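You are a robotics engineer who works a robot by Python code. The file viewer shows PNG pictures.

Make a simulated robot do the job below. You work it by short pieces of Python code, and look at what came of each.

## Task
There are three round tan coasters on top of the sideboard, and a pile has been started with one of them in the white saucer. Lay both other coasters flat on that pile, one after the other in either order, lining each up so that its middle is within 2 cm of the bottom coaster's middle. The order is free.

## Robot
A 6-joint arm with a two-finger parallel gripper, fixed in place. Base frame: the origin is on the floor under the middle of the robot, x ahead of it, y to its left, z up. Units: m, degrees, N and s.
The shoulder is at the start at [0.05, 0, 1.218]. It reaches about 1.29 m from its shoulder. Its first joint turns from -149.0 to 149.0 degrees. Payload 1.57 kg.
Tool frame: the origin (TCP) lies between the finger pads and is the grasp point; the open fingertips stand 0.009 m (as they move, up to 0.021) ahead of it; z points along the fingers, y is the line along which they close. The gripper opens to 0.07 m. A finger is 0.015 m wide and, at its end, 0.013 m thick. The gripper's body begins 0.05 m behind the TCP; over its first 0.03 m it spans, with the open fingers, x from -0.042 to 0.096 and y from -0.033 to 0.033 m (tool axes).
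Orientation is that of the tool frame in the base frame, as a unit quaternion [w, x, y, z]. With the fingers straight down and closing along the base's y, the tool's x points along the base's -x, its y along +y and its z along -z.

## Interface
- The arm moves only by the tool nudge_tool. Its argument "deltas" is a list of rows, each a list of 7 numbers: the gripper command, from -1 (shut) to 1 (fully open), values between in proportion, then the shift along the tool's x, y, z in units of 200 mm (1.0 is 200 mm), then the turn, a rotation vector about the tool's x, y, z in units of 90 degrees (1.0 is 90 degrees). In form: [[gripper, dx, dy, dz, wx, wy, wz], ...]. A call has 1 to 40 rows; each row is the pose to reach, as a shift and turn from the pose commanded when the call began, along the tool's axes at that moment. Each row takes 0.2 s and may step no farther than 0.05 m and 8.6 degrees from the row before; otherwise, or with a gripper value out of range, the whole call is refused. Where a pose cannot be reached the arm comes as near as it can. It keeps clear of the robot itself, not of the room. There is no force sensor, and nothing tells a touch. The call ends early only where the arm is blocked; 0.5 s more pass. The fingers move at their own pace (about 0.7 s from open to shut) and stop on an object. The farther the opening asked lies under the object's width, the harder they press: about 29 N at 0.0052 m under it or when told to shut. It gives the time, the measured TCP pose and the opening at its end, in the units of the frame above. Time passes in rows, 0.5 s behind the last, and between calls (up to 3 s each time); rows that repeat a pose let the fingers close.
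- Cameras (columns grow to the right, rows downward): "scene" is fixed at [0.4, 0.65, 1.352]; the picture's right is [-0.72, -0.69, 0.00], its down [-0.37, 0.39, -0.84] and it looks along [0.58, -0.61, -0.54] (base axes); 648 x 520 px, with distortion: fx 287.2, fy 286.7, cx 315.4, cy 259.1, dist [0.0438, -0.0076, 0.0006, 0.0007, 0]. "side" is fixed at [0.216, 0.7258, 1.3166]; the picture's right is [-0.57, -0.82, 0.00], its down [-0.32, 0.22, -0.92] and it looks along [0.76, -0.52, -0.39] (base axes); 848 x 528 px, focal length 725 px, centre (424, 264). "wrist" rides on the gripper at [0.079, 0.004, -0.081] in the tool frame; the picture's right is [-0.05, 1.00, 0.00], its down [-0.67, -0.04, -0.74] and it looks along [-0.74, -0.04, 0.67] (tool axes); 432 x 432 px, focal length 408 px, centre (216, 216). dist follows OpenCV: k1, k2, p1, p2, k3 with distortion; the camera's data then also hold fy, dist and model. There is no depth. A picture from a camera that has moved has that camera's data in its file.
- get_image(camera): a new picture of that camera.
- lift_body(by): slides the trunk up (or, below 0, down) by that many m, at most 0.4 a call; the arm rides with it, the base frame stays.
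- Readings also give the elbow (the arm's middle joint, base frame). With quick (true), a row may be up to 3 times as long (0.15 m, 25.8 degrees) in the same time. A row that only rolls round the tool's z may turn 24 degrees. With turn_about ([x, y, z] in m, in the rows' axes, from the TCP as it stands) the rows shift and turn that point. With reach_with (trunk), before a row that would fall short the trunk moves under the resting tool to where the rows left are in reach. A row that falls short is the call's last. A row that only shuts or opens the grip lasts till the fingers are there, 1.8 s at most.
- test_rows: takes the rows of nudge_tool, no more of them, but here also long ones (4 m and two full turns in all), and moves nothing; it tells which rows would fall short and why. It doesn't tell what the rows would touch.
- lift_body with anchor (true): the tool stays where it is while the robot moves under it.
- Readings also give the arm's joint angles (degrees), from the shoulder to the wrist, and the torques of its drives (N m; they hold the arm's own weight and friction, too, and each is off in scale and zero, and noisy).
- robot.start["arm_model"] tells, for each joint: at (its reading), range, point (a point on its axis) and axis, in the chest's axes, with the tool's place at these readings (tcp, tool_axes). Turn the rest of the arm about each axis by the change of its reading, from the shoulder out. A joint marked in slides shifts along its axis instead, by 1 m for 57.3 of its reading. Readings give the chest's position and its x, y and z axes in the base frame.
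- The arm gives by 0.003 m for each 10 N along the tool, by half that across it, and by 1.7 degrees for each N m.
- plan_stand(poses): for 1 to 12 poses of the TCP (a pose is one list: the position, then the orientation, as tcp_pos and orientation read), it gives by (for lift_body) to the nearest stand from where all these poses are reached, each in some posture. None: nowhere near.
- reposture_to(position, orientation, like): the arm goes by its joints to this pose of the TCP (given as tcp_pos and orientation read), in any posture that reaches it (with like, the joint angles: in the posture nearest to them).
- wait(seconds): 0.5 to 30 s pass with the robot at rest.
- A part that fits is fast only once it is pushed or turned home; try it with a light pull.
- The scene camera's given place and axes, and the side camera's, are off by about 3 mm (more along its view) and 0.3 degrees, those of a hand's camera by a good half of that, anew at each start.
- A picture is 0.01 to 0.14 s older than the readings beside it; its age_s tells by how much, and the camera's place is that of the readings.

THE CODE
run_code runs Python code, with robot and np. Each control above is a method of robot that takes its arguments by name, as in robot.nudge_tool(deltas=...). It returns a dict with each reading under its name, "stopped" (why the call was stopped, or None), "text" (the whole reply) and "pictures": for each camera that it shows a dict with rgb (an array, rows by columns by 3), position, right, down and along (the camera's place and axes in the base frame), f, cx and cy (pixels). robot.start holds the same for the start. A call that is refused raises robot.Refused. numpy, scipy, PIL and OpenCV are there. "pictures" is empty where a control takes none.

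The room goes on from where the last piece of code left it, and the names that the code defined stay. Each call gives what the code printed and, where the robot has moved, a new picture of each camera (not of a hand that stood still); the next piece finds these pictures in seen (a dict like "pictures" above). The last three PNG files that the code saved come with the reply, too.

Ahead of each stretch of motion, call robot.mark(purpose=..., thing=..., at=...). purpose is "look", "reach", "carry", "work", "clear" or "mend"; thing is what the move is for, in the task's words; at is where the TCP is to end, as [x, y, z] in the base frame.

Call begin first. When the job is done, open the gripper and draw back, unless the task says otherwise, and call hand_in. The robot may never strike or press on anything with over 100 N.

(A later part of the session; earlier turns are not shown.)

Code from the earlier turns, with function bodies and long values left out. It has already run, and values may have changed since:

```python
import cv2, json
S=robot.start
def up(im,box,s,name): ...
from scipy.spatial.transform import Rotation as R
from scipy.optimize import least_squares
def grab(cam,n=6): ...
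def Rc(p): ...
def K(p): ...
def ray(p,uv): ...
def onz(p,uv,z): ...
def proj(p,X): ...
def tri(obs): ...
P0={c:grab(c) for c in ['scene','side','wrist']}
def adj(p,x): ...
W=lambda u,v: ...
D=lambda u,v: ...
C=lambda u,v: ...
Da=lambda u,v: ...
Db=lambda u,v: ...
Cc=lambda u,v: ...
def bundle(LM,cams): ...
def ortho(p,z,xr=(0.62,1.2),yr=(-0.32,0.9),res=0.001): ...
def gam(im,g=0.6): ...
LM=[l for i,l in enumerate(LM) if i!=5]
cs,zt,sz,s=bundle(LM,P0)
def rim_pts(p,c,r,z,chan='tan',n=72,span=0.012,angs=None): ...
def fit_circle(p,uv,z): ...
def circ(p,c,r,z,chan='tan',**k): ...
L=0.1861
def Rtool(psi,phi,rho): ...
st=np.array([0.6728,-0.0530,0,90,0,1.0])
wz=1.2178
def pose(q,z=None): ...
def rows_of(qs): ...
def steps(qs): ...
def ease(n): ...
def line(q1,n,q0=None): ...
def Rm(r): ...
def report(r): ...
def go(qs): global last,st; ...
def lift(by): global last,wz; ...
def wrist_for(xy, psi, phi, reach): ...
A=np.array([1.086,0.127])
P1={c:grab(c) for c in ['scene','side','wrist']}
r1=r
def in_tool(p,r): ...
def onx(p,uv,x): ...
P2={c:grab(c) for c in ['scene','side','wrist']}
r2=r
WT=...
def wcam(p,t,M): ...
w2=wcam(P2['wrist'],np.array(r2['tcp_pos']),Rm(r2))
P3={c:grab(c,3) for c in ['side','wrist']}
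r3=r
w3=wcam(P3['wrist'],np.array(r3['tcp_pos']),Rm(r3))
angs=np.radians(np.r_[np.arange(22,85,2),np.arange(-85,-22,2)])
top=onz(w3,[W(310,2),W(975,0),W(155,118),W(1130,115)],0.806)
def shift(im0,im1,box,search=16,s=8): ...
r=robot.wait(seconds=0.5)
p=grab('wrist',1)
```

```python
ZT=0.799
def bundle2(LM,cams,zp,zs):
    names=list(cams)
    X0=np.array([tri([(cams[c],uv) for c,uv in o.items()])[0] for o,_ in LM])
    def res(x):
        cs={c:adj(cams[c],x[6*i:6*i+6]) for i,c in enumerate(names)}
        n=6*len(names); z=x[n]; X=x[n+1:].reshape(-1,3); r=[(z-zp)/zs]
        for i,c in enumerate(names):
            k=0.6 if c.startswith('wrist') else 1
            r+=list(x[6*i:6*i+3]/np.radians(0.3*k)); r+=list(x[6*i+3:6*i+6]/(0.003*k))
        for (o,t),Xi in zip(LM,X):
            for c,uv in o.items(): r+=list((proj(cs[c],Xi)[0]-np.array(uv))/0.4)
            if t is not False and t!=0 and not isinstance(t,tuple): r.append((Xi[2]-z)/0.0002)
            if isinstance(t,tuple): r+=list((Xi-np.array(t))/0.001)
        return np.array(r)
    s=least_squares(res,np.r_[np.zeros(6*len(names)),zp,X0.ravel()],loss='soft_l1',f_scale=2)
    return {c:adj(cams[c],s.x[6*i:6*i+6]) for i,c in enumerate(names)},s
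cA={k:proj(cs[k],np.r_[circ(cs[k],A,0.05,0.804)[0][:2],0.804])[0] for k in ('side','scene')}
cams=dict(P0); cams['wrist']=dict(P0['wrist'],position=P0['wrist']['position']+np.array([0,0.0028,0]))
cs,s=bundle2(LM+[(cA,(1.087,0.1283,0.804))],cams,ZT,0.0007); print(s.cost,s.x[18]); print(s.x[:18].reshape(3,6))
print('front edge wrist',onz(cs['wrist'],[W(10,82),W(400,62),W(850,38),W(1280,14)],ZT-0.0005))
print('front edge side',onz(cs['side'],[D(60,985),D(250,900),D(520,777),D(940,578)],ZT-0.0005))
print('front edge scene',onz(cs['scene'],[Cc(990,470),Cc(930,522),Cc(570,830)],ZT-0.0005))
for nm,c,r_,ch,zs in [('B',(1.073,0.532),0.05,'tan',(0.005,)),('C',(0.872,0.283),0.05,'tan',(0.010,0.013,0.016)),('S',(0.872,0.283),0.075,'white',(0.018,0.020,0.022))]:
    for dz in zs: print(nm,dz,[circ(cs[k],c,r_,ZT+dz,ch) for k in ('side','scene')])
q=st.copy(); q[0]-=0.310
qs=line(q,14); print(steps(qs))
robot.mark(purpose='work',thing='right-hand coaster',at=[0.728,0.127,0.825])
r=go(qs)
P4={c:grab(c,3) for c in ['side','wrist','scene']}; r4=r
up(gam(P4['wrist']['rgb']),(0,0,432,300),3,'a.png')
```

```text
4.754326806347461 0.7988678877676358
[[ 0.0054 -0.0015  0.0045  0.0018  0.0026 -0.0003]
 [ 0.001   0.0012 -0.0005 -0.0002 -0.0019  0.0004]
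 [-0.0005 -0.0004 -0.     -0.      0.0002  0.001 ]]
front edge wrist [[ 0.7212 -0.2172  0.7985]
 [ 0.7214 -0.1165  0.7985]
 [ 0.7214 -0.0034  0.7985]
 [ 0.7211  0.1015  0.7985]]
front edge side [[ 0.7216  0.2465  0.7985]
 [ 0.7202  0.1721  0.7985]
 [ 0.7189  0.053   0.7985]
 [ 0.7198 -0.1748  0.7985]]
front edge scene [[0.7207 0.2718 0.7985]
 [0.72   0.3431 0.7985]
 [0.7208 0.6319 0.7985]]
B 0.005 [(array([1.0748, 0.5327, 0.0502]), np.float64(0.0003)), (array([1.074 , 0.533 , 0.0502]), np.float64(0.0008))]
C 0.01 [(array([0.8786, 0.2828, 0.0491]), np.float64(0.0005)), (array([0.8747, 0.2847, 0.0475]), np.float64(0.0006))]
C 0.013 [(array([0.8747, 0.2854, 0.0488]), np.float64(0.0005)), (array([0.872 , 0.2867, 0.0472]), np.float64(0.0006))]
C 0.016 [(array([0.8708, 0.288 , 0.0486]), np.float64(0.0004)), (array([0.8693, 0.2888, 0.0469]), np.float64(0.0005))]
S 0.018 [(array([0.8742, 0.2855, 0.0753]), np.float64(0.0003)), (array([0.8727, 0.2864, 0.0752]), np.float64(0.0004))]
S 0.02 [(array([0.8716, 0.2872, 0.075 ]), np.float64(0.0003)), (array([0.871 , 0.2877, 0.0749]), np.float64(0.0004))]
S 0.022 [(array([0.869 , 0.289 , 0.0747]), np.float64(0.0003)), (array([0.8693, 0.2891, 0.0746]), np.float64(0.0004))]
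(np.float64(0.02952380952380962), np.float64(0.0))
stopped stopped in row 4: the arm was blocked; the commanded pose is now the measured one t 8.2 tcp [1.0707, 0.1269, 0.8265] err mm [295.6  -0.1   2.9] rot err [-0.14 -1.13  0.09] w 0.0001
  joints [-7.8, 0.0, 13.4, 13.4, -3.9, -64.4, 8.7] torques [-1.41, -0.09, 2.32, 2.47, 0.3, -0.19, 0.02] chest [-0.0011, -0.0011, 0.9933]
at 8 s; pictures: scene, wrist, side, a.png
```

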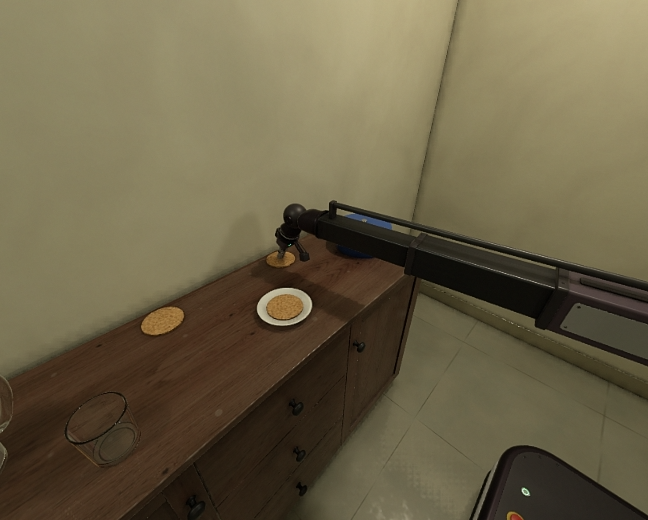

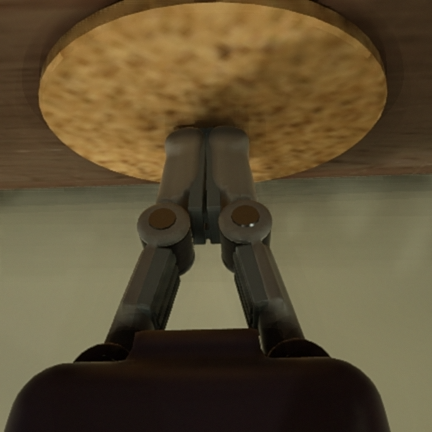

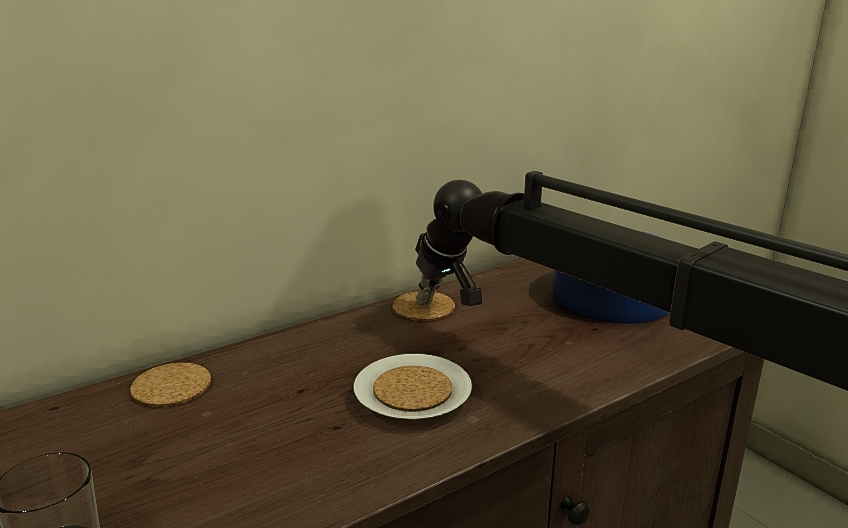

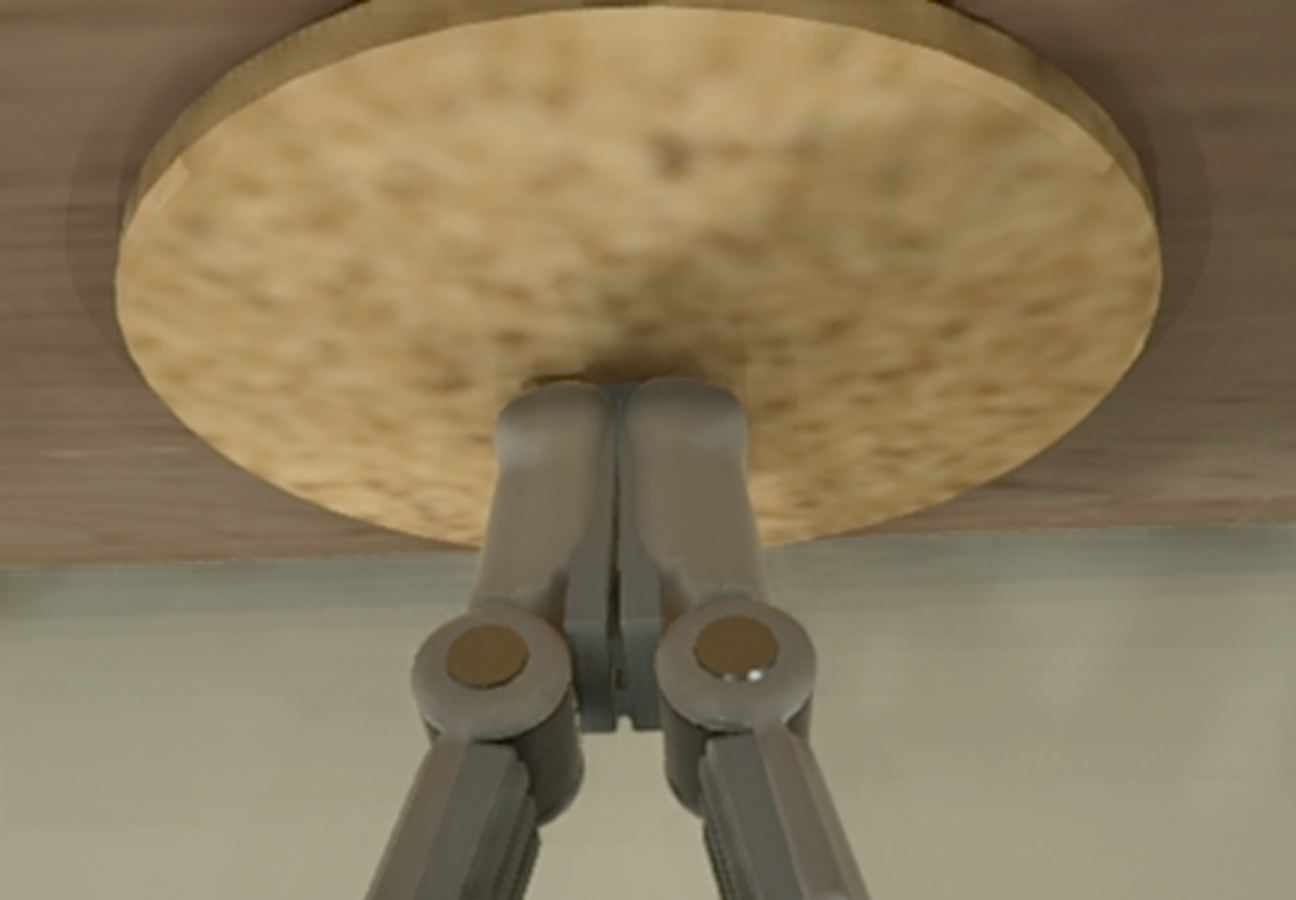

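```python
print(r4['text'])
def resync(r):
    global st
    M=Rm(r); z=M[:,2]; psi=np.degrees(np.arctan2(z[1],z[0])); phi=np.degrees(np.arcsin(-z[2]))
    M0=Rtool(psi,phi,0); rho=np.degrees(np.arctan2(M[:,0]@M0[:,1],M[:,0]@M0[:,0]))
    w=np.array(r['tcp_pos'])-L*z; st=np.array([w[0],w[1],psi,phi,rho,st[5]]); print('resync',st,'wrist z',w[2],'wz',wz)
resync(r4)
def test_shift(d):
    p,M=pose(st); return robot.test_rows(deltas=[[-1]+[float(v) for v in M.T@np.array(d)/0.2]+[0,0,0]])['text'][:130]
for d in ([0,0,0.01],[0,0,-0.01],[0,0,0.02],[-0.4,0,0.01],[-0.4,0,-0.01],[-0.4,0,0]): print(d,test_shift(d))
p=grab('wrist',1); print(p['position'],P4['wrist']['position'])
d,v=shift(P3['side']['rgb'],P4['side']['rgb'],(428,199,445,223)); print(d,v)
Xp=np.array([1.0,0.165,0.992]); print(proj(cs['side'],Xp+[-0.0155,0,0])-proj(cs['side'],Xp),proj(cs['side'],Xp+[0,0,0.001])-proj(cs['side'],Xp))
```

```text
t: 8.2
tcp_pos: [1.0707, 0.1269, 0.8265]
orientation: [0.226, -0.001, 0.974, -0.001]
gripper_width: 0.0001
joint angles: [-7.8, 0.0, 13.4, 13.4, -3.9, -64.4, 8.7]
joint torques: [-1.41, -0.09, 2.32, 2.47, 0.3, -0.19, 0.02]
elbow: [0.8928, 0.1163, 0.9922]
joints allow a turn about the tool's z of: [160.0, -180.0]
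trunk travel left (down, up): [-0.488, 0.482]
chest position: [-0.0011, -0.0011, 0.9933]
chest axes: [[1.0, 0.0, 0.0015], [0.0, 1.0, 0.0002], [-0.0015, -0.0002, 1.0]]
stopped in row 4: the arm was blocked; the commanded pose is now the measured one
resync [ 0.9887  0.1272 -0.1947 63.8731 -0.3123 -1.    ] wrist z 0.9935844627778433 wz 0.9923
[0, 0, 0.01] would fall short: row 1 (row 1: the arm can't take that pose from this posture; short by 0.01 m and 0.0 degrees; no clear posture 
[0, 0, -0.01] would fall short: row 1 (row 1: the arm can't take that pose from this posture; short by 0.01 m and 0.0 degrees; no clear posture 
[0, 0, 0.02] would fall short: row 1 (row 1: the arm can't take that pose from this posture; short by 0.02 m and 0.0 degrees; no clear posture 
[-0.4, 0, 0.01] would fall short: row 1 (row 1: the arm can't take that pose from this posture; short by 0.333 m and 0.0 degrees; no clear posture
[-0.4, 0, -0.01] would fall short: row 1 (row 1: the arm can't take that pose from this posture; short by 0.245 m and 0.0 degrees; no clear posture
[-0.4, 0, 0] would fall short: row 1 (row 1: the arm can't take that pose from this posture; short by 0.037 m and 0.0 degrees; no clear posture
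[0.9643 0.1304 0.8655] [0.9643 0.1304 0.8655]
[6.25  3.375] 0.94
[[6.4984 2.9588]] [[ 0.0036 -0.6802]]
at 8 s; pictures: scene, wrist, side
```

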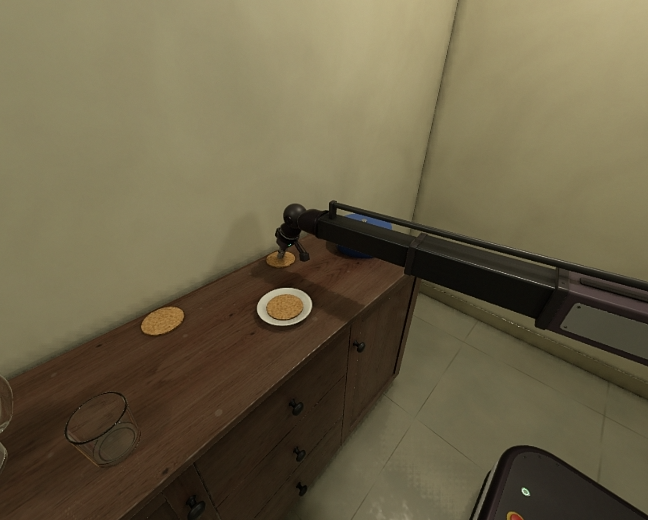

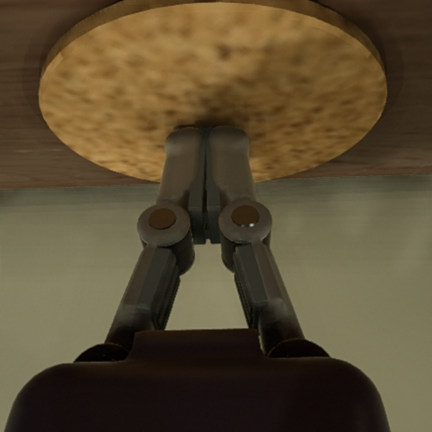

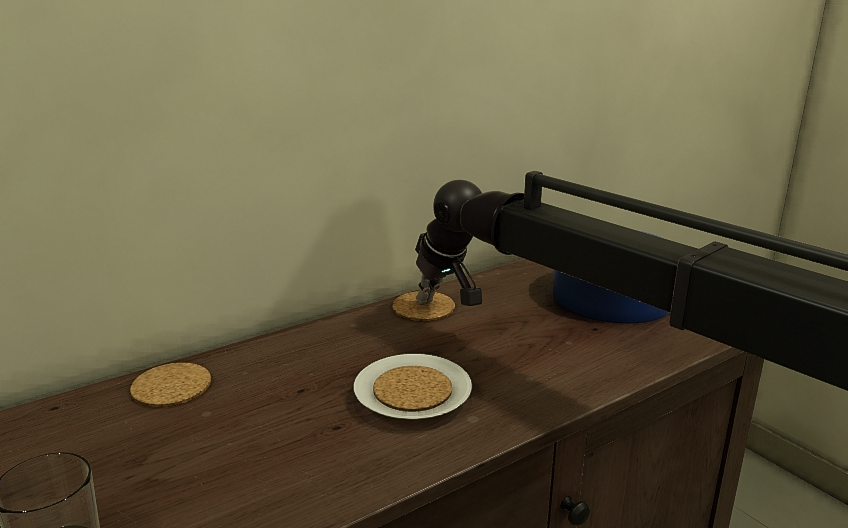

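```python
for r_ in (S,r1,r2,r3,r4): print(r_['chest axes'][0],r_['chest position'],r_.get('elbow'),r_['trunk travel left (down, up)'],r_['joint torques'],r_['joint angles'])
```

```text
[1.0, 0.0, 0.0001] [-0.0008, 0.0007, 1.2174] [0.5725, -0.0435, 1.2179] [-0.713, 0.257] [-0.03, -0.07, -0.03, 0.08, -0.01, -0.01, 0.01] [4.8, 0.0, 4.2, 4.2, 0.0, -89.9, -4.8]
[1.0, 0.0, -0.0001] [-0.0006, 0.0008, 1.2169] [0.9091, 0.1142, 1.2171] [-0.713, 0.257] [0.04, -0.09, -0.44, -0.25, -0.06, 0.65, 0.03] [-7.6, 0.0, 13.9, 13.9, -3.7, -65.2, 8.7]
[1.0, 0.0, 0.0] [0.0002, 0.0, 1.0129] [0.9073, 0.115, 1.0132] [-0.508, 0.462] [0.54, -0.05, 0.34, 0.57, -0.04, 0.51, -0.03] [-7.6, 0.0, 13.9, 13.9, -3.6, -65.3, 8.6]
[1.0, 0.0, 0.0017] [-0.0013, -0.0011, 0.9936] [0.9072, 0.1138, 0.9967] [-0.488, 0.482] [-0.26, -0.09, -3.65, -3.64, 0.14, -1.59, 0.01] [-7.6, 0.0, 13.9, 13.9, -3.7, -64.9, 8.6]
[1.0, 0.0, 0.0015] [-0.0011, -0.0011, 0.9933] [0.8928, 0.1163, 0.9922] [-0.488, 0.482] [-1.41, -0.09, 2.32, 2.47, 0.3, -0.19, 0.02] [-7.8, 0.0, 13.4, 13.4, -3.9, -64.4, 8.7]
at 8 s; pictures: none, as the robot has not moved
```

```python
def report(r):
    p,M=pose(st)
    print('stopped',r['stopped'],'t',r['t'],'tcp',r['tcp_pos'],'err mm',np.round((np.array(r['tcp_pos'])-p)*1000,1),'rot err',np.round(np.degrees(R.from_matrix(Rm(r)@M.T).as_rotvec()),2),'w',r['gripper_width'])
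    print('  joints',r['joint angles'],'torques',r['joint torques'],'chest',r['chest position'],r['chest axes'][0],r['chest axes'][1])
def go(qs):
    global st,last
    r=robot.nudge_tool(deltas=rows_of(qs)); st=np.array(qs[-1],float); last=r; report(r)
    if r['stopped']: resync(r)
    return r
st[3]=64.2; st[0]=0.9897
qa=st.copy(); qa[3]=63.05; qa[0]-=0.0045
qb=qa.copy(); qb[0]-=0.04
robot.mark(purpose='work',thing='right-hand coaster',at=[0.728,0.127,0.826])
r=go([qa]+line(qb,5,qa))
P5={c:grab(c,3) for c in ['side','wrist']}; r5=r
up(gam(P5['wrist']['rgb']),(0,0,432,300),3,'a.png')
```

```text
stopped None t 9.8 tcp [1.0312, 0.1281, 0.8283] err mm [1.7 1.2 1.9] rot err [ 0.06  0.13 -0.22] w 0.0001
  joints [-8.1, 0.0, 12.2, 12.2, -4.3, -63.4, 9.2] torques [-0.51, -0.08, -0.49, -0.42, -0.09, 0.41, 0.03] chest [0.0012, 0.001, 0.9928] [1.0, 0.0, 0.0001] [0.0, 1.0, 0.0]
at 10 s; pictures: scene, wrist, side, a.png
```

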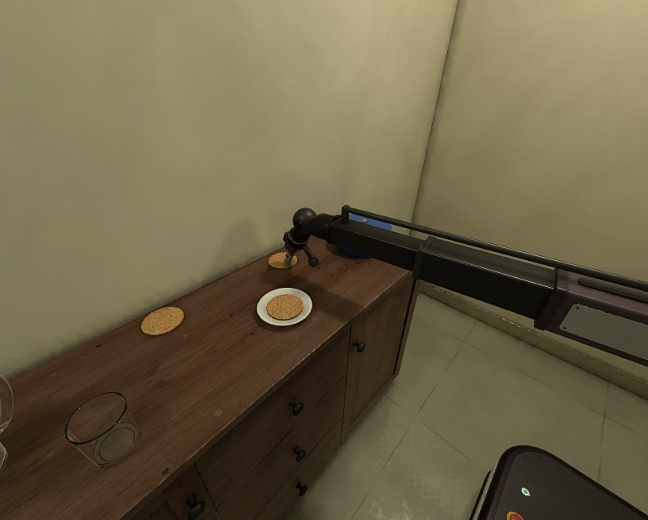

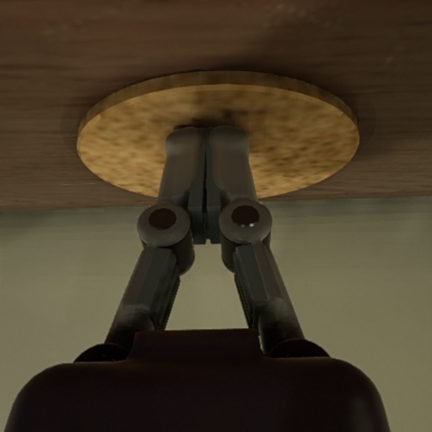

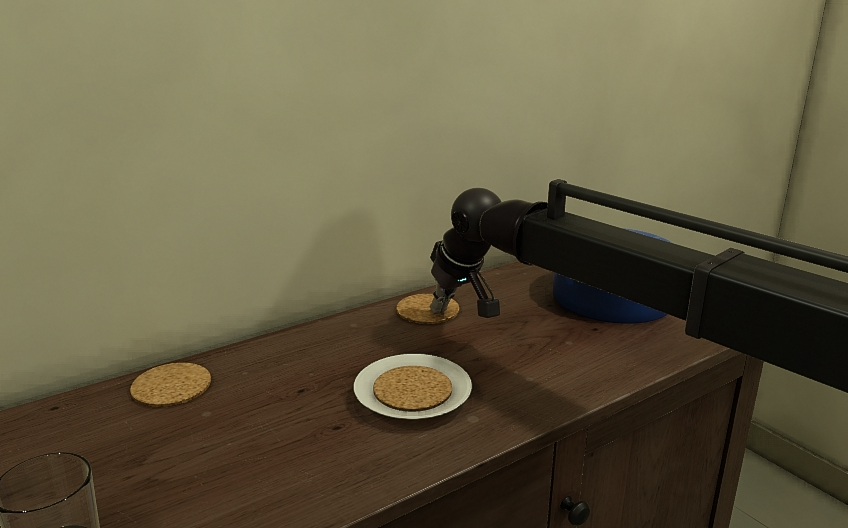

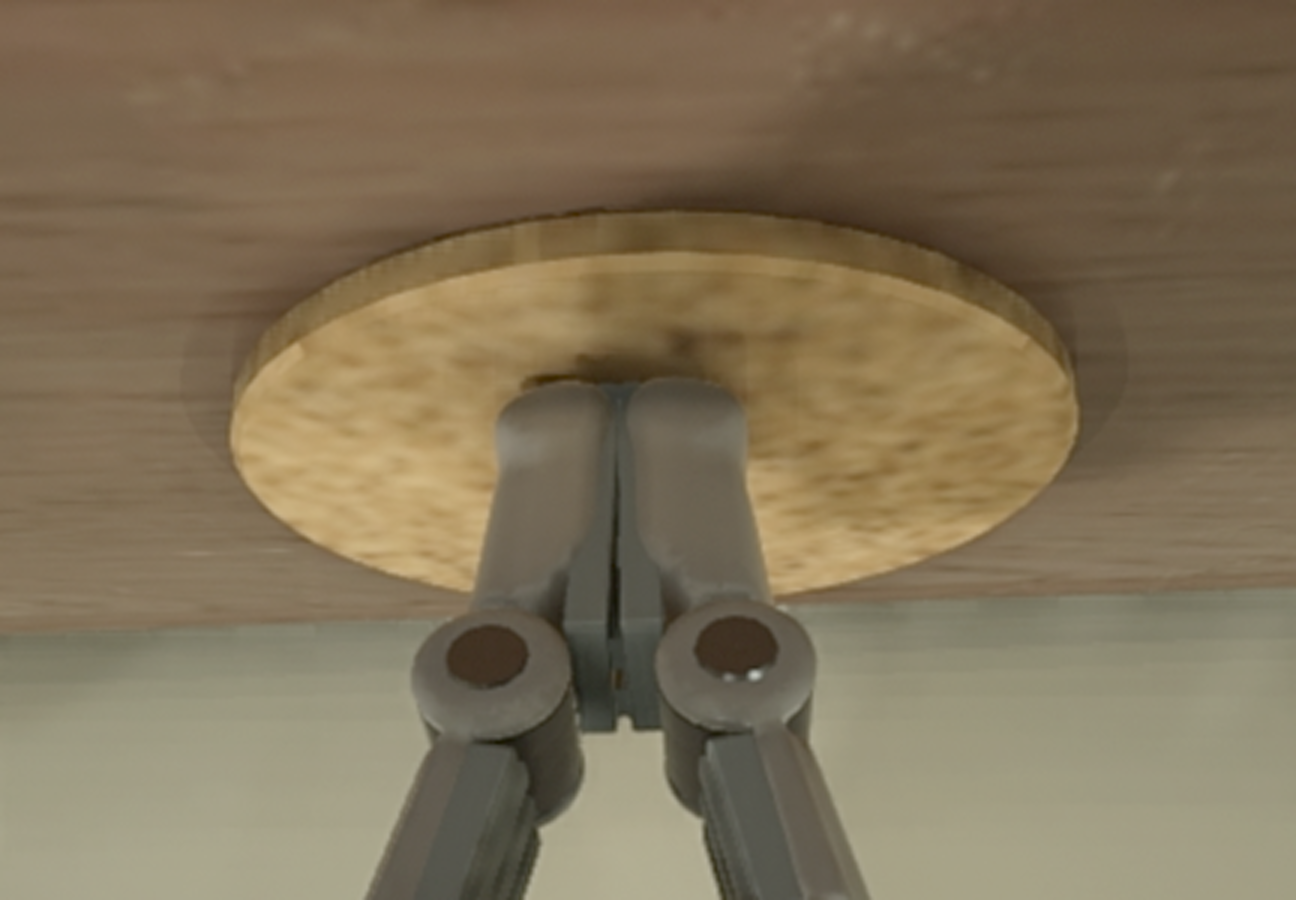

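```python
def wfix(p):
    q=dict(p); q['position']=np.array(p['position'])+0.0029*np.array(p['right']); return q
w5=wfix(P5['wrist']); print(w5['position'])
topuv=[W(232,440),W(300,525),W(400,572),W(460,588),W(800,592),W(900,566),W(1000,520),W(1077,420),W(660,252),W(520,260),W(400,287),W(300,343),W(800,260),W(930,288),W(1030,343)]
botuv=[W(660,210),W(520,221),W(400,252),W(300,305),W(800,219),W(930,249),W(1030,308)]
for z in (0.803,0.804,0.805,0.806):
    x,e=fit_circle(w5,topuv,z); 
    zb=least_squares(lambda zz:np.linalg.norm(onz(w5,botuv,zz[0])[:,:2]-x[:2],axis=1)-x[2],[0.8]).x[0]
    print(z,x,e,'bottom',zb,'tip edge',onz(w5,[W(570,382),W(680,378)],z))
print(circ(dict(cs['side'],rgb=P5['side']['rgb']),(1.063,0.127),0.049,0.804,angs=np.radians(np.r_[np.arange(-60,130,5)])))
wtt=dict(P1['wrist'],**WT)
print('pivots',onx(wtt,[W(320,1075),W(895,1060)],0.0075),'knuckle closed',onx(wtt,[W(487,656),W(737,648)],0.009),'open',onx(wtt,[W(1240,745)],0.009),'tips',onx(wtt,[W(680,378),W(1065,432),W(190,468)],0.0075))
# wall: room corner line from the two fixed cameras
def vline(p,uv1,uv2):
    d=ray(p,[uv1,uv2]); n=np.cross(d[0],d[1]); return n/np.linalg.norm(n),np.array(p['position'])
n1,o1=vline(cs['scene'],(400+196/5,90+5/5),(300+762/7,180+415/7)); n2,o2=vline(cs['side'],(680+730/5,5/5),(500+1054/4,200+445/4))
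print(n1,n2,np.linalg.solve([n1[:2],n2[:2]],[n1@o1-n1[2]*1.0,n2@o2-n2[2]*1.0]))
```

```text
[0.9244 0.1344 0.8634]
0.803 [1.0694 0.1296 0.0513] 0.00030440080984356355 bottom 0.798718358593635 tip edge [[1.0412 0.1219 0.803 ]
 [1.0414 0.1334 0.803 ]]
0.804 [1.067  0.1297 0.0504] 0.00030232852928591125 bottom 0.7997892492716717 tip edge [[1.0392 0.1221 0.804 ]
 [1.0394 0.1335 0.804 ]]
0.805 [1.0646 0.1298 0.0496] 0.0003003572923780118 bottom 0.8008601354026186 tip edge [[1.0373 0.1223 0.805 ]
 [1.0375 0.1335 0.805 ]]
0.806 [1.0622 0.1299 0.0487] 0.0002984957094016444 bottom 0.8019310148100682 tip edge [[1.0354 0.1225 0.806 ]
 [1.0356 0.1335 0.806 ]]
(array([1.0646, 0.1277, 0.0509]), np.float64(0.0004))
pivots [[ 0.0075 -0.0172 -0.0506]
 [ 0.0075  0.0178 -0.0504]] knuckle closed [[ 0.009  -0.0096 -0.018 ]
 [ 0.009   0.0098 -0.0181]] open [[ 0.009   0.0445 -0.0288]] tips [[ 0.0075  0.006   0.0191]
 [ 0.0075  0.041   0.0084]
 [ 0.0075 -0.0403  0.0083]]
[ 0.9155  0.4022 -0.0013] [ 0.8849  0.4659 -0.0015] [ 1.1498 -1.0511]
at 10 s; pictures: none, as the robot has not moved
```

```python
T0=L+0.020
def gcmd(w): return 2*w/0.07-1
def edge_state(xy,psi,phi,g):   # state that puts the tips' near lower edge over xy
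    M=Rtool(psi,phi,0); off=T0*M[:,2]+0.0075*M[:,0]
    return np.array([xy[0]-off[0],xy[1]-off[1],psi,phi,0,g])
def edge_of(q):
    M=Rtool(*q[2:5]); return np.array([q[0],q[1],wz])+T0*M[:,2]+0.0075*M[:,0]
e0=edge_of(st); print(e0)
g=gcmd(0.035); y=0.1280
way=[(e0[0]+0.001,61.0,-1),(e0[0]+0.010,58.8,g),(e0[0]+0.030,58,g),(1.088,58,g),(1.107,58.6,g),(1.1145,60.5,g),(1.115,63,g),(1.115,64.6,g),(1.115,65,g)]
qs=[edge_state((x,y),0,ph,gg) for x,ph,gg in way]
print([np.round(edge_of(q),4) for q in qs],steps(qs))
robot.mark(purpose='mend',thing='right-hand coaster',at=[float(v) for v in pose(qs[-1])[0]])
r=go(qs)
P6={c:grab(c,3) for c in ['side','wrist']}; r6=r
up(gam(P6['wrist']['rgb']),(0,0,432,300),3,'a.png')
up(gam(P6['side']['rgb']),(360,220,500,340),8,'b.png')
```

```text
[1.0319 0.1268 0.8052]
[array([1.0329, 0.128 , 0.8084]), array([1.0419, 0.128 , 0.8121]), array([1.0619, 0.128 , 0.8135]), array([1.088 , 0.128 , 0.8135]), array([1.107 , 0.128 , 0.8125]), array([1.1145, 0.128 , 0.8092]), array([1.115 , 0.128 , 0.8053]), array([1.115 , 0.128 , 0.8029]), array([1.115 , 0.128 , 0.8023])] (np.float64(0.02607890465673779), np.float64(2.499999999999997))
stopped None t 11.8 tcp [1.1151, 0.1279, 0.825] err mm [ 1.8 -0.1  1.4] rot err [-0.06  0.29 -0.25] w 0.0348
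  joints [-7.4, 0.0, 14.8, 14.8, -3.3, -65.4, 8.3] torques [0.29, -0.08, -0.41, -0.16, 0.02, 0.46, -0.03] chest [0.0013, 0.001, 0.9931] [1.0, 0.0, 0.0] [0.0, 1.0, 0.0]
at 12 s; pictures: scene, wrist, side, a.png, b.png
```

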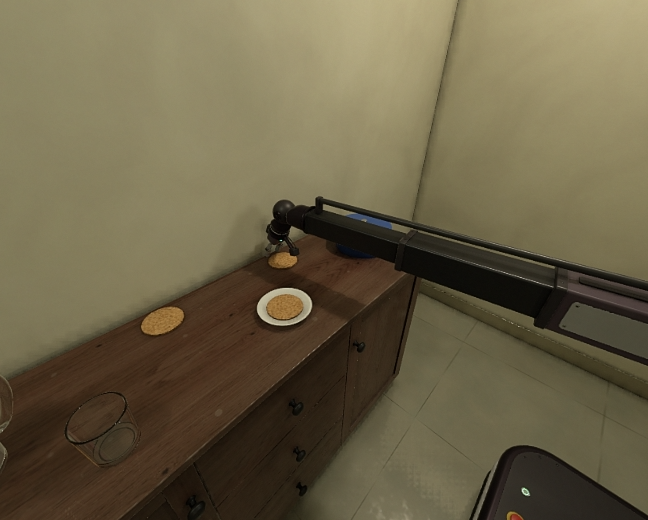

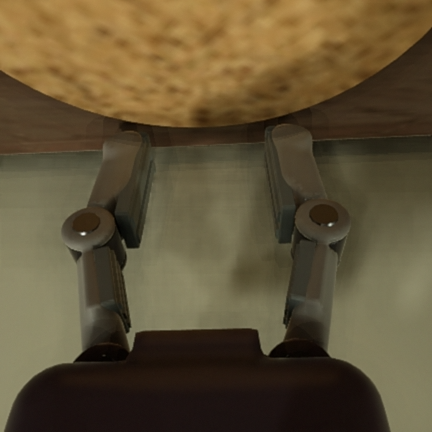

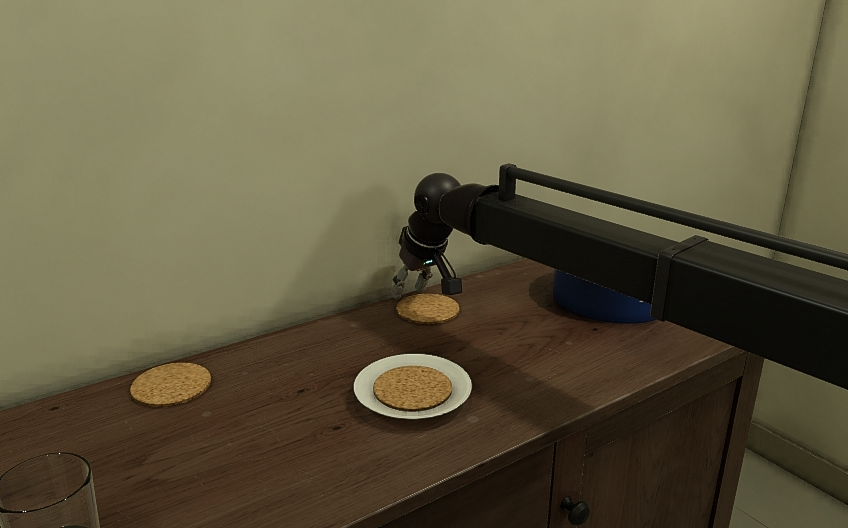

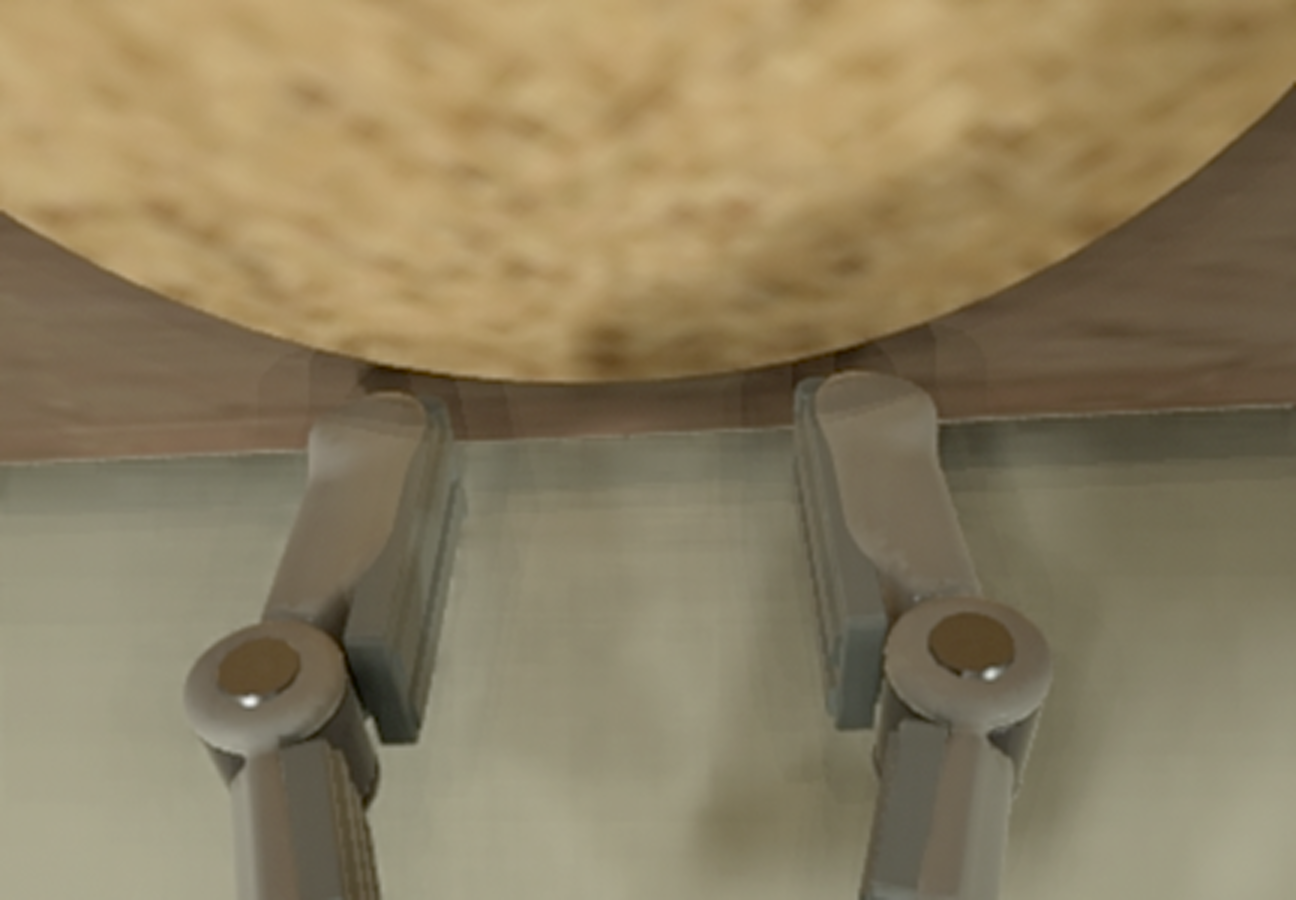

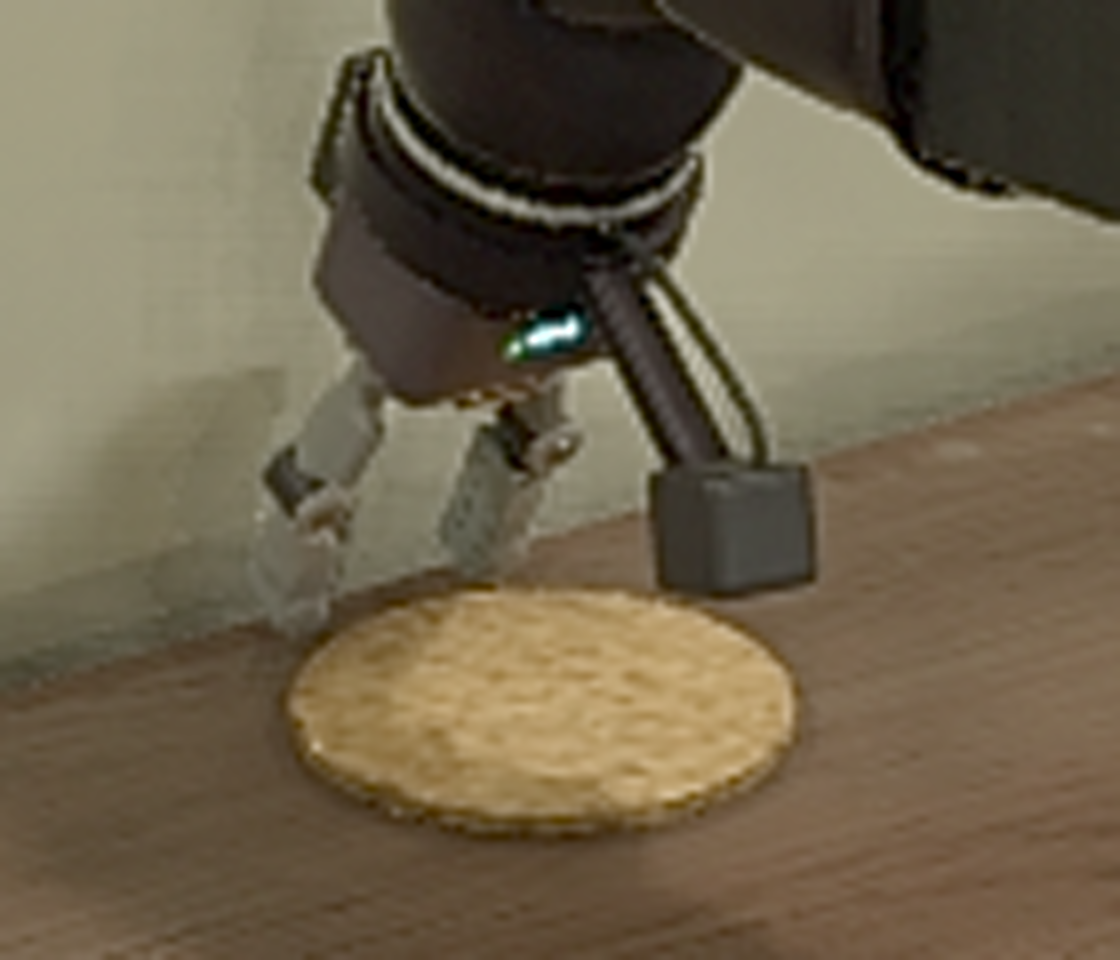

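```python
qa=edge_state((1.108,0.128),0,65,g); qb=edge_state((0.7365+0.047,0.128),0,65,g)
qs=[qa]+line(qb,18,qa); print(steps(qs))
robot.mark(purpose='work',thing='right-hand coaster',at=[float(v) for v in pose(qb)[0]])
r=go(qs)
P7={c:grab(c,3) for c in ['side','wrist','scene']}; r7=r
up(gam(P7['wrist']['rgb']),(0,0,432,300),3,'a.png')
up(gam(P7['side']['rgb']),(480,280,720,460),5,'b.png')
```

```text
(np.float64(0.02403703703703708), np.float64(0.0))
stopped None t 16.1 tcp [0.7828, 0.1294, 0.8245] err mm [1.  1.4 0.9] rot err [ 0.05  0.18 -0.22] w 0.0348
  joints [-11.2, 0.0, 5.4, 5.4, -5.0, -65.6, 12.4] torques [-0.09, -0.1, -0.3, -0.19, -0.09, 0.48, 0.0] chest [0.0012, 0.001, 0.9931] [1.0, 0.0, 0.0001] [0.0, 1.0, 0.0]
at 16 s; pictures: scene, wrist, side, a.png, b.png
```

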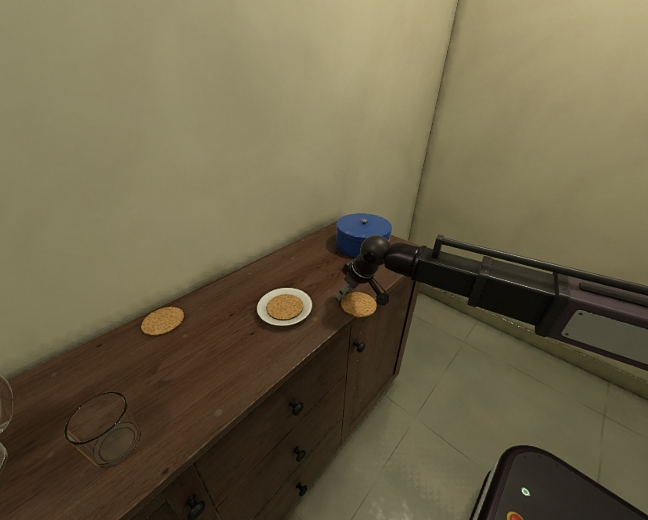

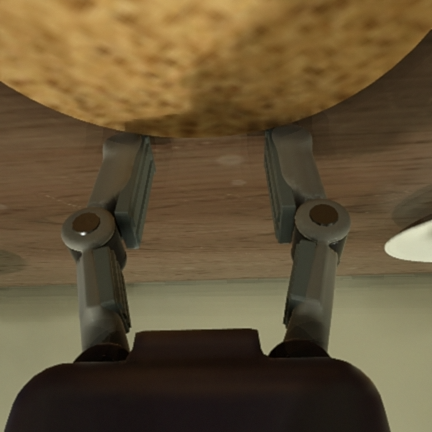

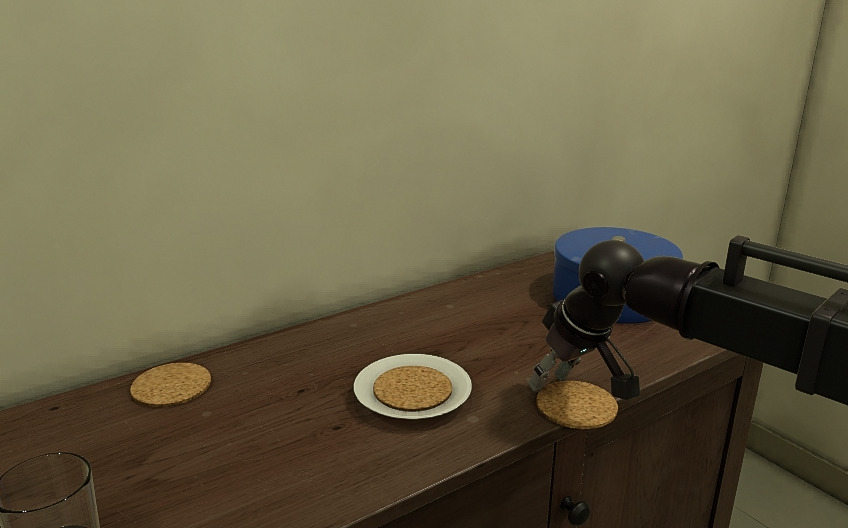

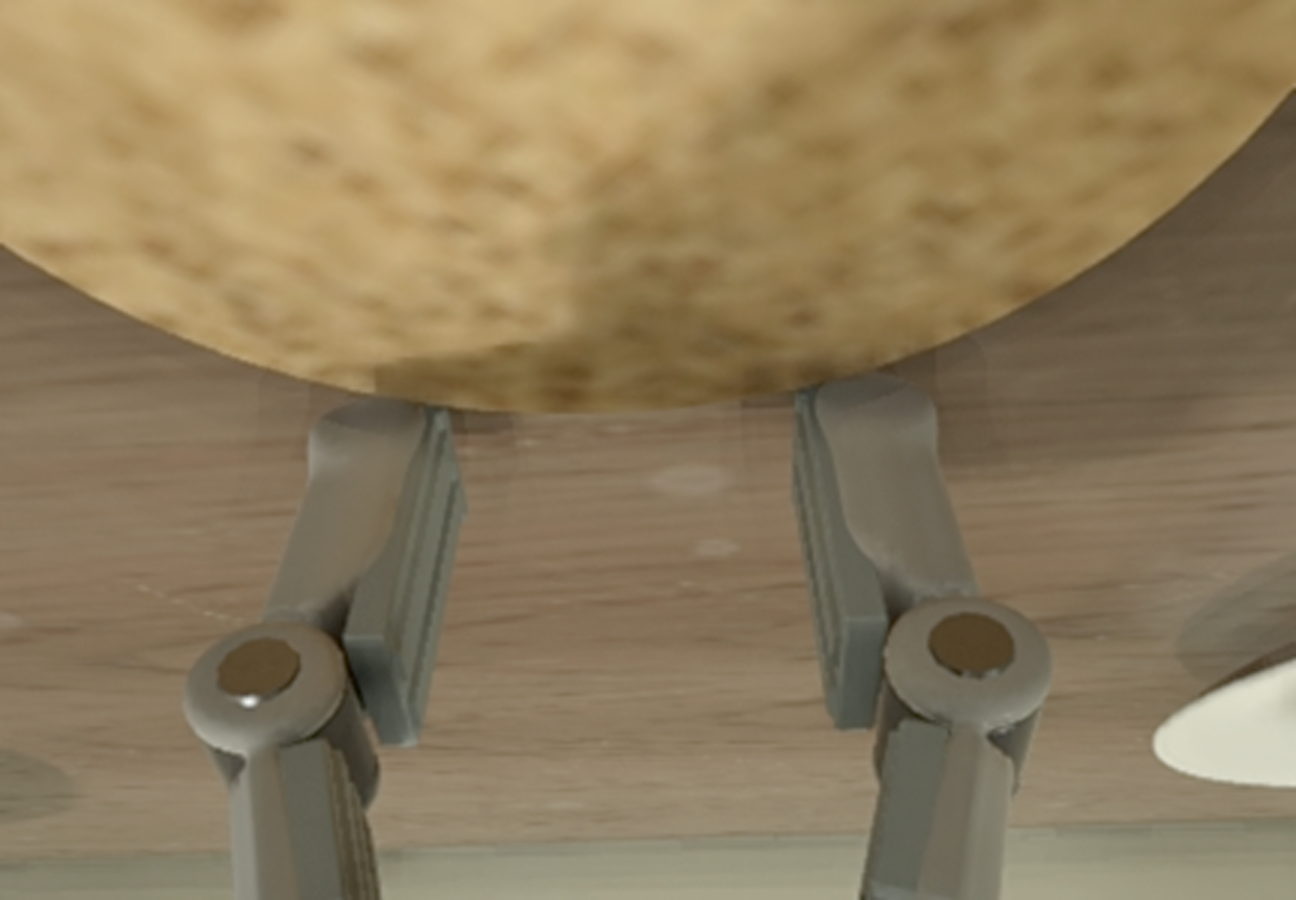

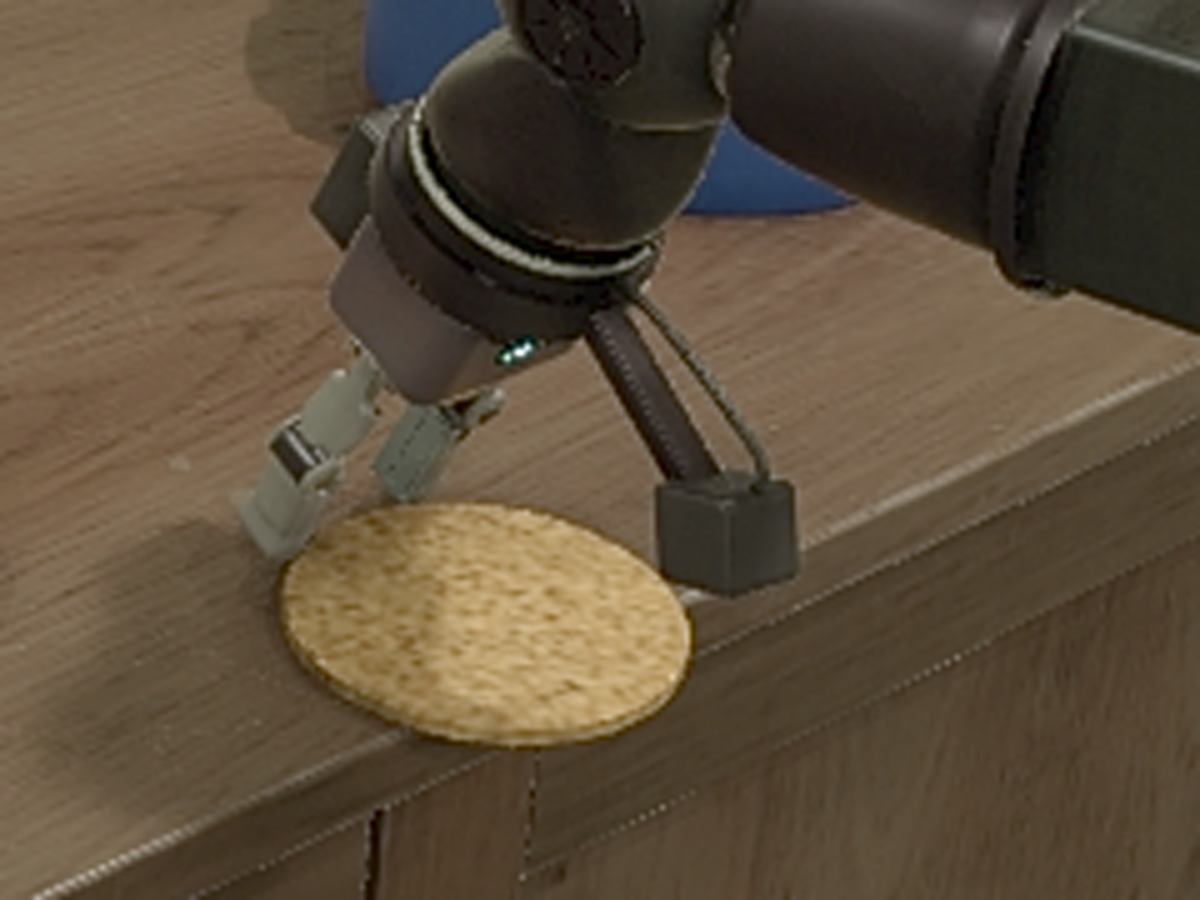

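```python
for k in ('side','scene'): print(k,circ(dict(cs[k],rgb=P7[k]['rgb']),(0.735,0.129),0.049,0.8045))
w7=wfix(P7['wrist']); uv=rim_pts(w7,(0.736,0.129),0.049,0.8045,angs=np.radians(np.arange(-52,52,3)),span=0.008); print('wrist',fit_circle(w7,uv,0.8045))
print(onz(cs['side'],[(480+690/5,280+598/5),(480+390/5,280+735/5),(480+150/5,280+845/5)],0.7995))
cA=np.array([0.734,0.1295]); psi=-25
d=np.array([np.cos(np.radians(psi)),np.sin(np.radians(psi))])
qpre=np.r_[cA-d*(0.0495+0.012+T0),psi,0,-90,g]; print(qpre,np.hypot(qpre[0]-0.05,qpre[1]))
q0=st.copy(); n=14; qs=[]
sm=lambda u:np.clip(u,0,1)**2*(3-2*np.clip(u,0,1))
for i,u in enumerate(ease(n)):
    q=q0.copy(); q[3]=q0[3]+(0-q0[3])*u
    v=sm((u-0.06)/0.94)
    q[2]=psi*v; q[4]=-90*(0.5*v+0.5*u*min(1,u*4)); q[1]=q0[1]+(qpre[1]-q0[1])*u; q[0]=q0[0]+(qpre[0]-q0[0])*u
    qs.append(q)
def tips(q,w=0.035):
    p,M=pose(q); return np.array([p+M@np.array([a,b,0.021]) for a in (-.0075,.0075) for b in (-w/2-.012,w/2+.012)])
for q in qs: print(np.round(q,3),np.round(edge_of(q),4),round(tips(q)[:,2].min(),4))
print(steps(qs))
```

```text
side (array([0.7387, 0.1296, 0.0502]), np.float64(0.0004))
scene (array([0.7384, 0.1299, 0.0499]), np.float64(0.0005))
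wrist (array([0.7407, 0.1281, 0.0496]), np.float64(9.703107134419187e-05))
[[0.7184 0.0764 0.7995]
 [0.7194 0.1805 0.7995]
 [0.72   0.2555 0.7995]]
[  0.4915   0.2426 -25.       0.     -90.       0.    ] 0.5037348022904222
[ 0.7    0.13  -0.    64.116 -0.033  0.   ] [0.7835 0.1296 0.8036] 0.8027
[ 0.692  0.134 -0.    61.463 -0.533  0.   ] [0.7835 0.1342 0.8077] 0.8066
[ 0.677  0.142 -0.316 57.041 -3.268  0.   ] [0.7831 0.141  0.8153] 0.8135
[  0.658   0.153  -1.799  51.071 -11.504   0.   ] [0.7815 0.1472 0.8274] 0.8229
[  0.638   0.163  -4.35   44.881 -21.758   0.   ] [0.7782 0.15   0.8419] 0.8335
[  0.617   0.174  -7.622  38.69  -31.934   0.   ] [0.7725 0.1496 0.8585] 0.8457
[  0.597   0.185 -11.305  32.5   -42.849   0.   ] [0.7639 0.1468 0.8769] 0.8595
[  0.577   0.196 -15.086  26.31  -53.94    0.   ] [0.7521 0.1428 0.897 ] 0.8752
[  0.557   0.207 -18.653  20.119 -64.647   0.   ] [0.7371 0.1392 0.9184] 0.893
[  0.537   0.218 -21.695  13.929 -74.408   0.   ] [0.7196 0.1376 0.9407] 0.9129
[  0.517   0.229 -23.838   7.959 -82.398   0.   ] [0.701  0.1393 0.9628] 0.9337
[  0.503   0.236 -24.758   3.537 -87.116   0.   ] [0.6866 0.1434 0.9792] 0.9497
[  0.494   0.241 -24.984   0.884 -89.36    0.   ] [0.678  0.1472 0.989 ] 0.9595
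[  0.491   0.243 -25.      0.    -90.      0.   ] [0.6751 0.1487 0.9923] 0.9628
(np.float64(0.026820876405879154), np.float64(11.63636151227933))
at 16 s; pictures: none, as the robot has not moved
```

```python
def timed(f,vp=0.042,vr=7.8,nmin=3,a=0.18):
    us=np.linspace(0,1,401); Q=[f(u) for u in us]; P=[pose(q) for q in Q]
    c=np.r_[0,np.cumsum([max(np.linalg.norm(x[0]-y[0])/vp,np.degrees(R.from_matrix(x[1].T@y[1]).magnitude())/vr,1e-9) for x,y in zip(P,P[1:])])]
    n=max(nmin,int(np.ceil(c[-1]/(1-a)))); t=np.arange(1,n+1)/n
    e=np.where(t<a,t*t/(2*a),np.where(t>1-a,(1-a)-(1-t)**2/(2*a),t-a/2))/(1-a)
    return [f(u) for u in np.interp(e*c[-1],c,us)]
cA=np.array([0.7385,0.1290])
qpre=np.r_[cA-d*(0.0495+0.014+T0),psi,0,-90,g]
def swing(q0,q1):
    def f(u):
        q=q0+(q1-q0)*u; v=sm((u-0.06)/0.94)
        q[2]=q0[2]+(q1[2]-q0[2])*v; q[4]=q0[4]+(q1[4]-q0[4])*(0.5*v+0.5*u*min(1,u*4)); return q
    return f
qs=timed(swing(st.copy(),qpre)); print(len(qs),steps(qs)); tr=robot.test_rows(deltas=rows_of(qs))['text']; print(tr)
robot.mark(purpose='reach',thing='right-hand coaster',at=[float(v) for v in np.r_[cA-d*0.053,0.803]])
if tr.startswith('every'):
    r=go(qs)
    P8={c:grab(c,2) for c in ['side','wrist']}; r8=r
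```

```text
17 (np.float64(0.020761124777512414), np.float64(7.567263001008456))
every row is in reach
stopped None t 20.1 tcp [0.6656, 0.1664, 0.994] err mm [2.8 2.1 1.7] rot err [-0.    0.   -0.41] w 0.0348
  joints [-28.9, 0.0, 0.9, 0.9, -89.9, -54.2, -0.1] torques [-0.31, -0.11, -0.01, -0.03, -1.06, -0.06, -0.01] chest [0.0012, 0.0011, 0.9931] [1.0, 0.0, 0.0001] [0.0, 1.0, -0.0001]
at 20 s; pictures: scene, wrist, side
```

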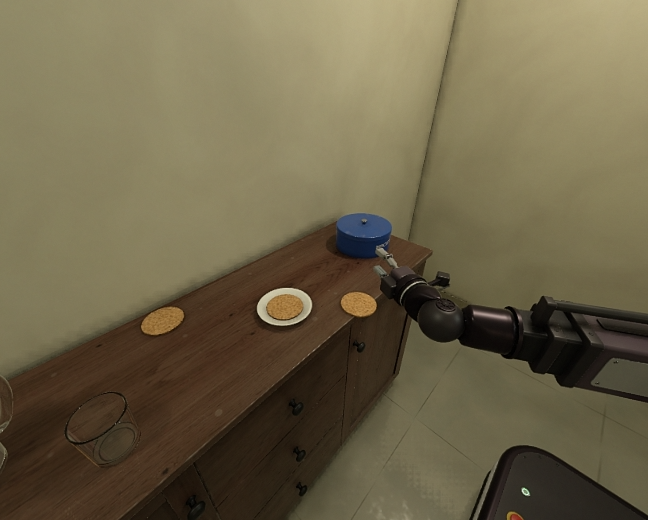

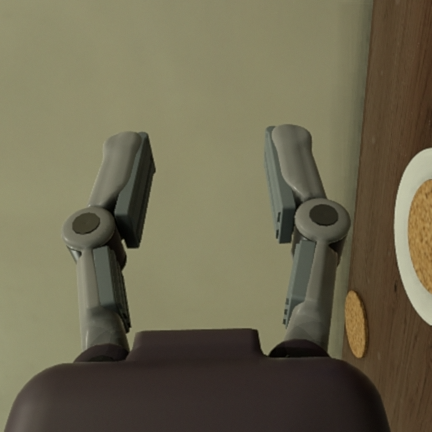

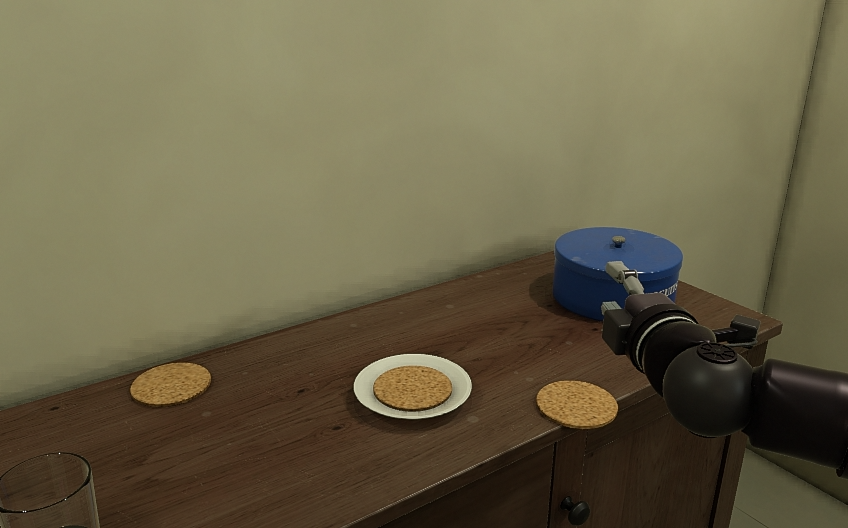

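```python
r=lift(-0.189)
P9={c:grab(c,3) for c in ['side','wrist','scene']}; r9=r
up(gam(P9['wrist']['rgb']),(0,0,432,432),3,'a.png')
up(gam(P9['side']['rgb']),(520,350,760,528),5,'b.png')
```

```text
stopped None t 22.6 tcp [0.6657, 0.167, 0.8029] err mm [ 2.9  2.7 -0.4] rot err [-0.    0.   -0.18] w 0.0348
  joints [-28.9, 0.0, 0.9, 0.9, -90.0, -54.2, 0.0] torques [-0.35, -0.07, -0.21, -0.12, -1.12, -0.02, -0.02] chest [0.0001, -0.0001, 0.8033] [1.0, 0.0, 0.0001] [0.0, 1.0, -0.0001]
at 23 s; pictures: scene, wrist, side, a.png, b.png
```

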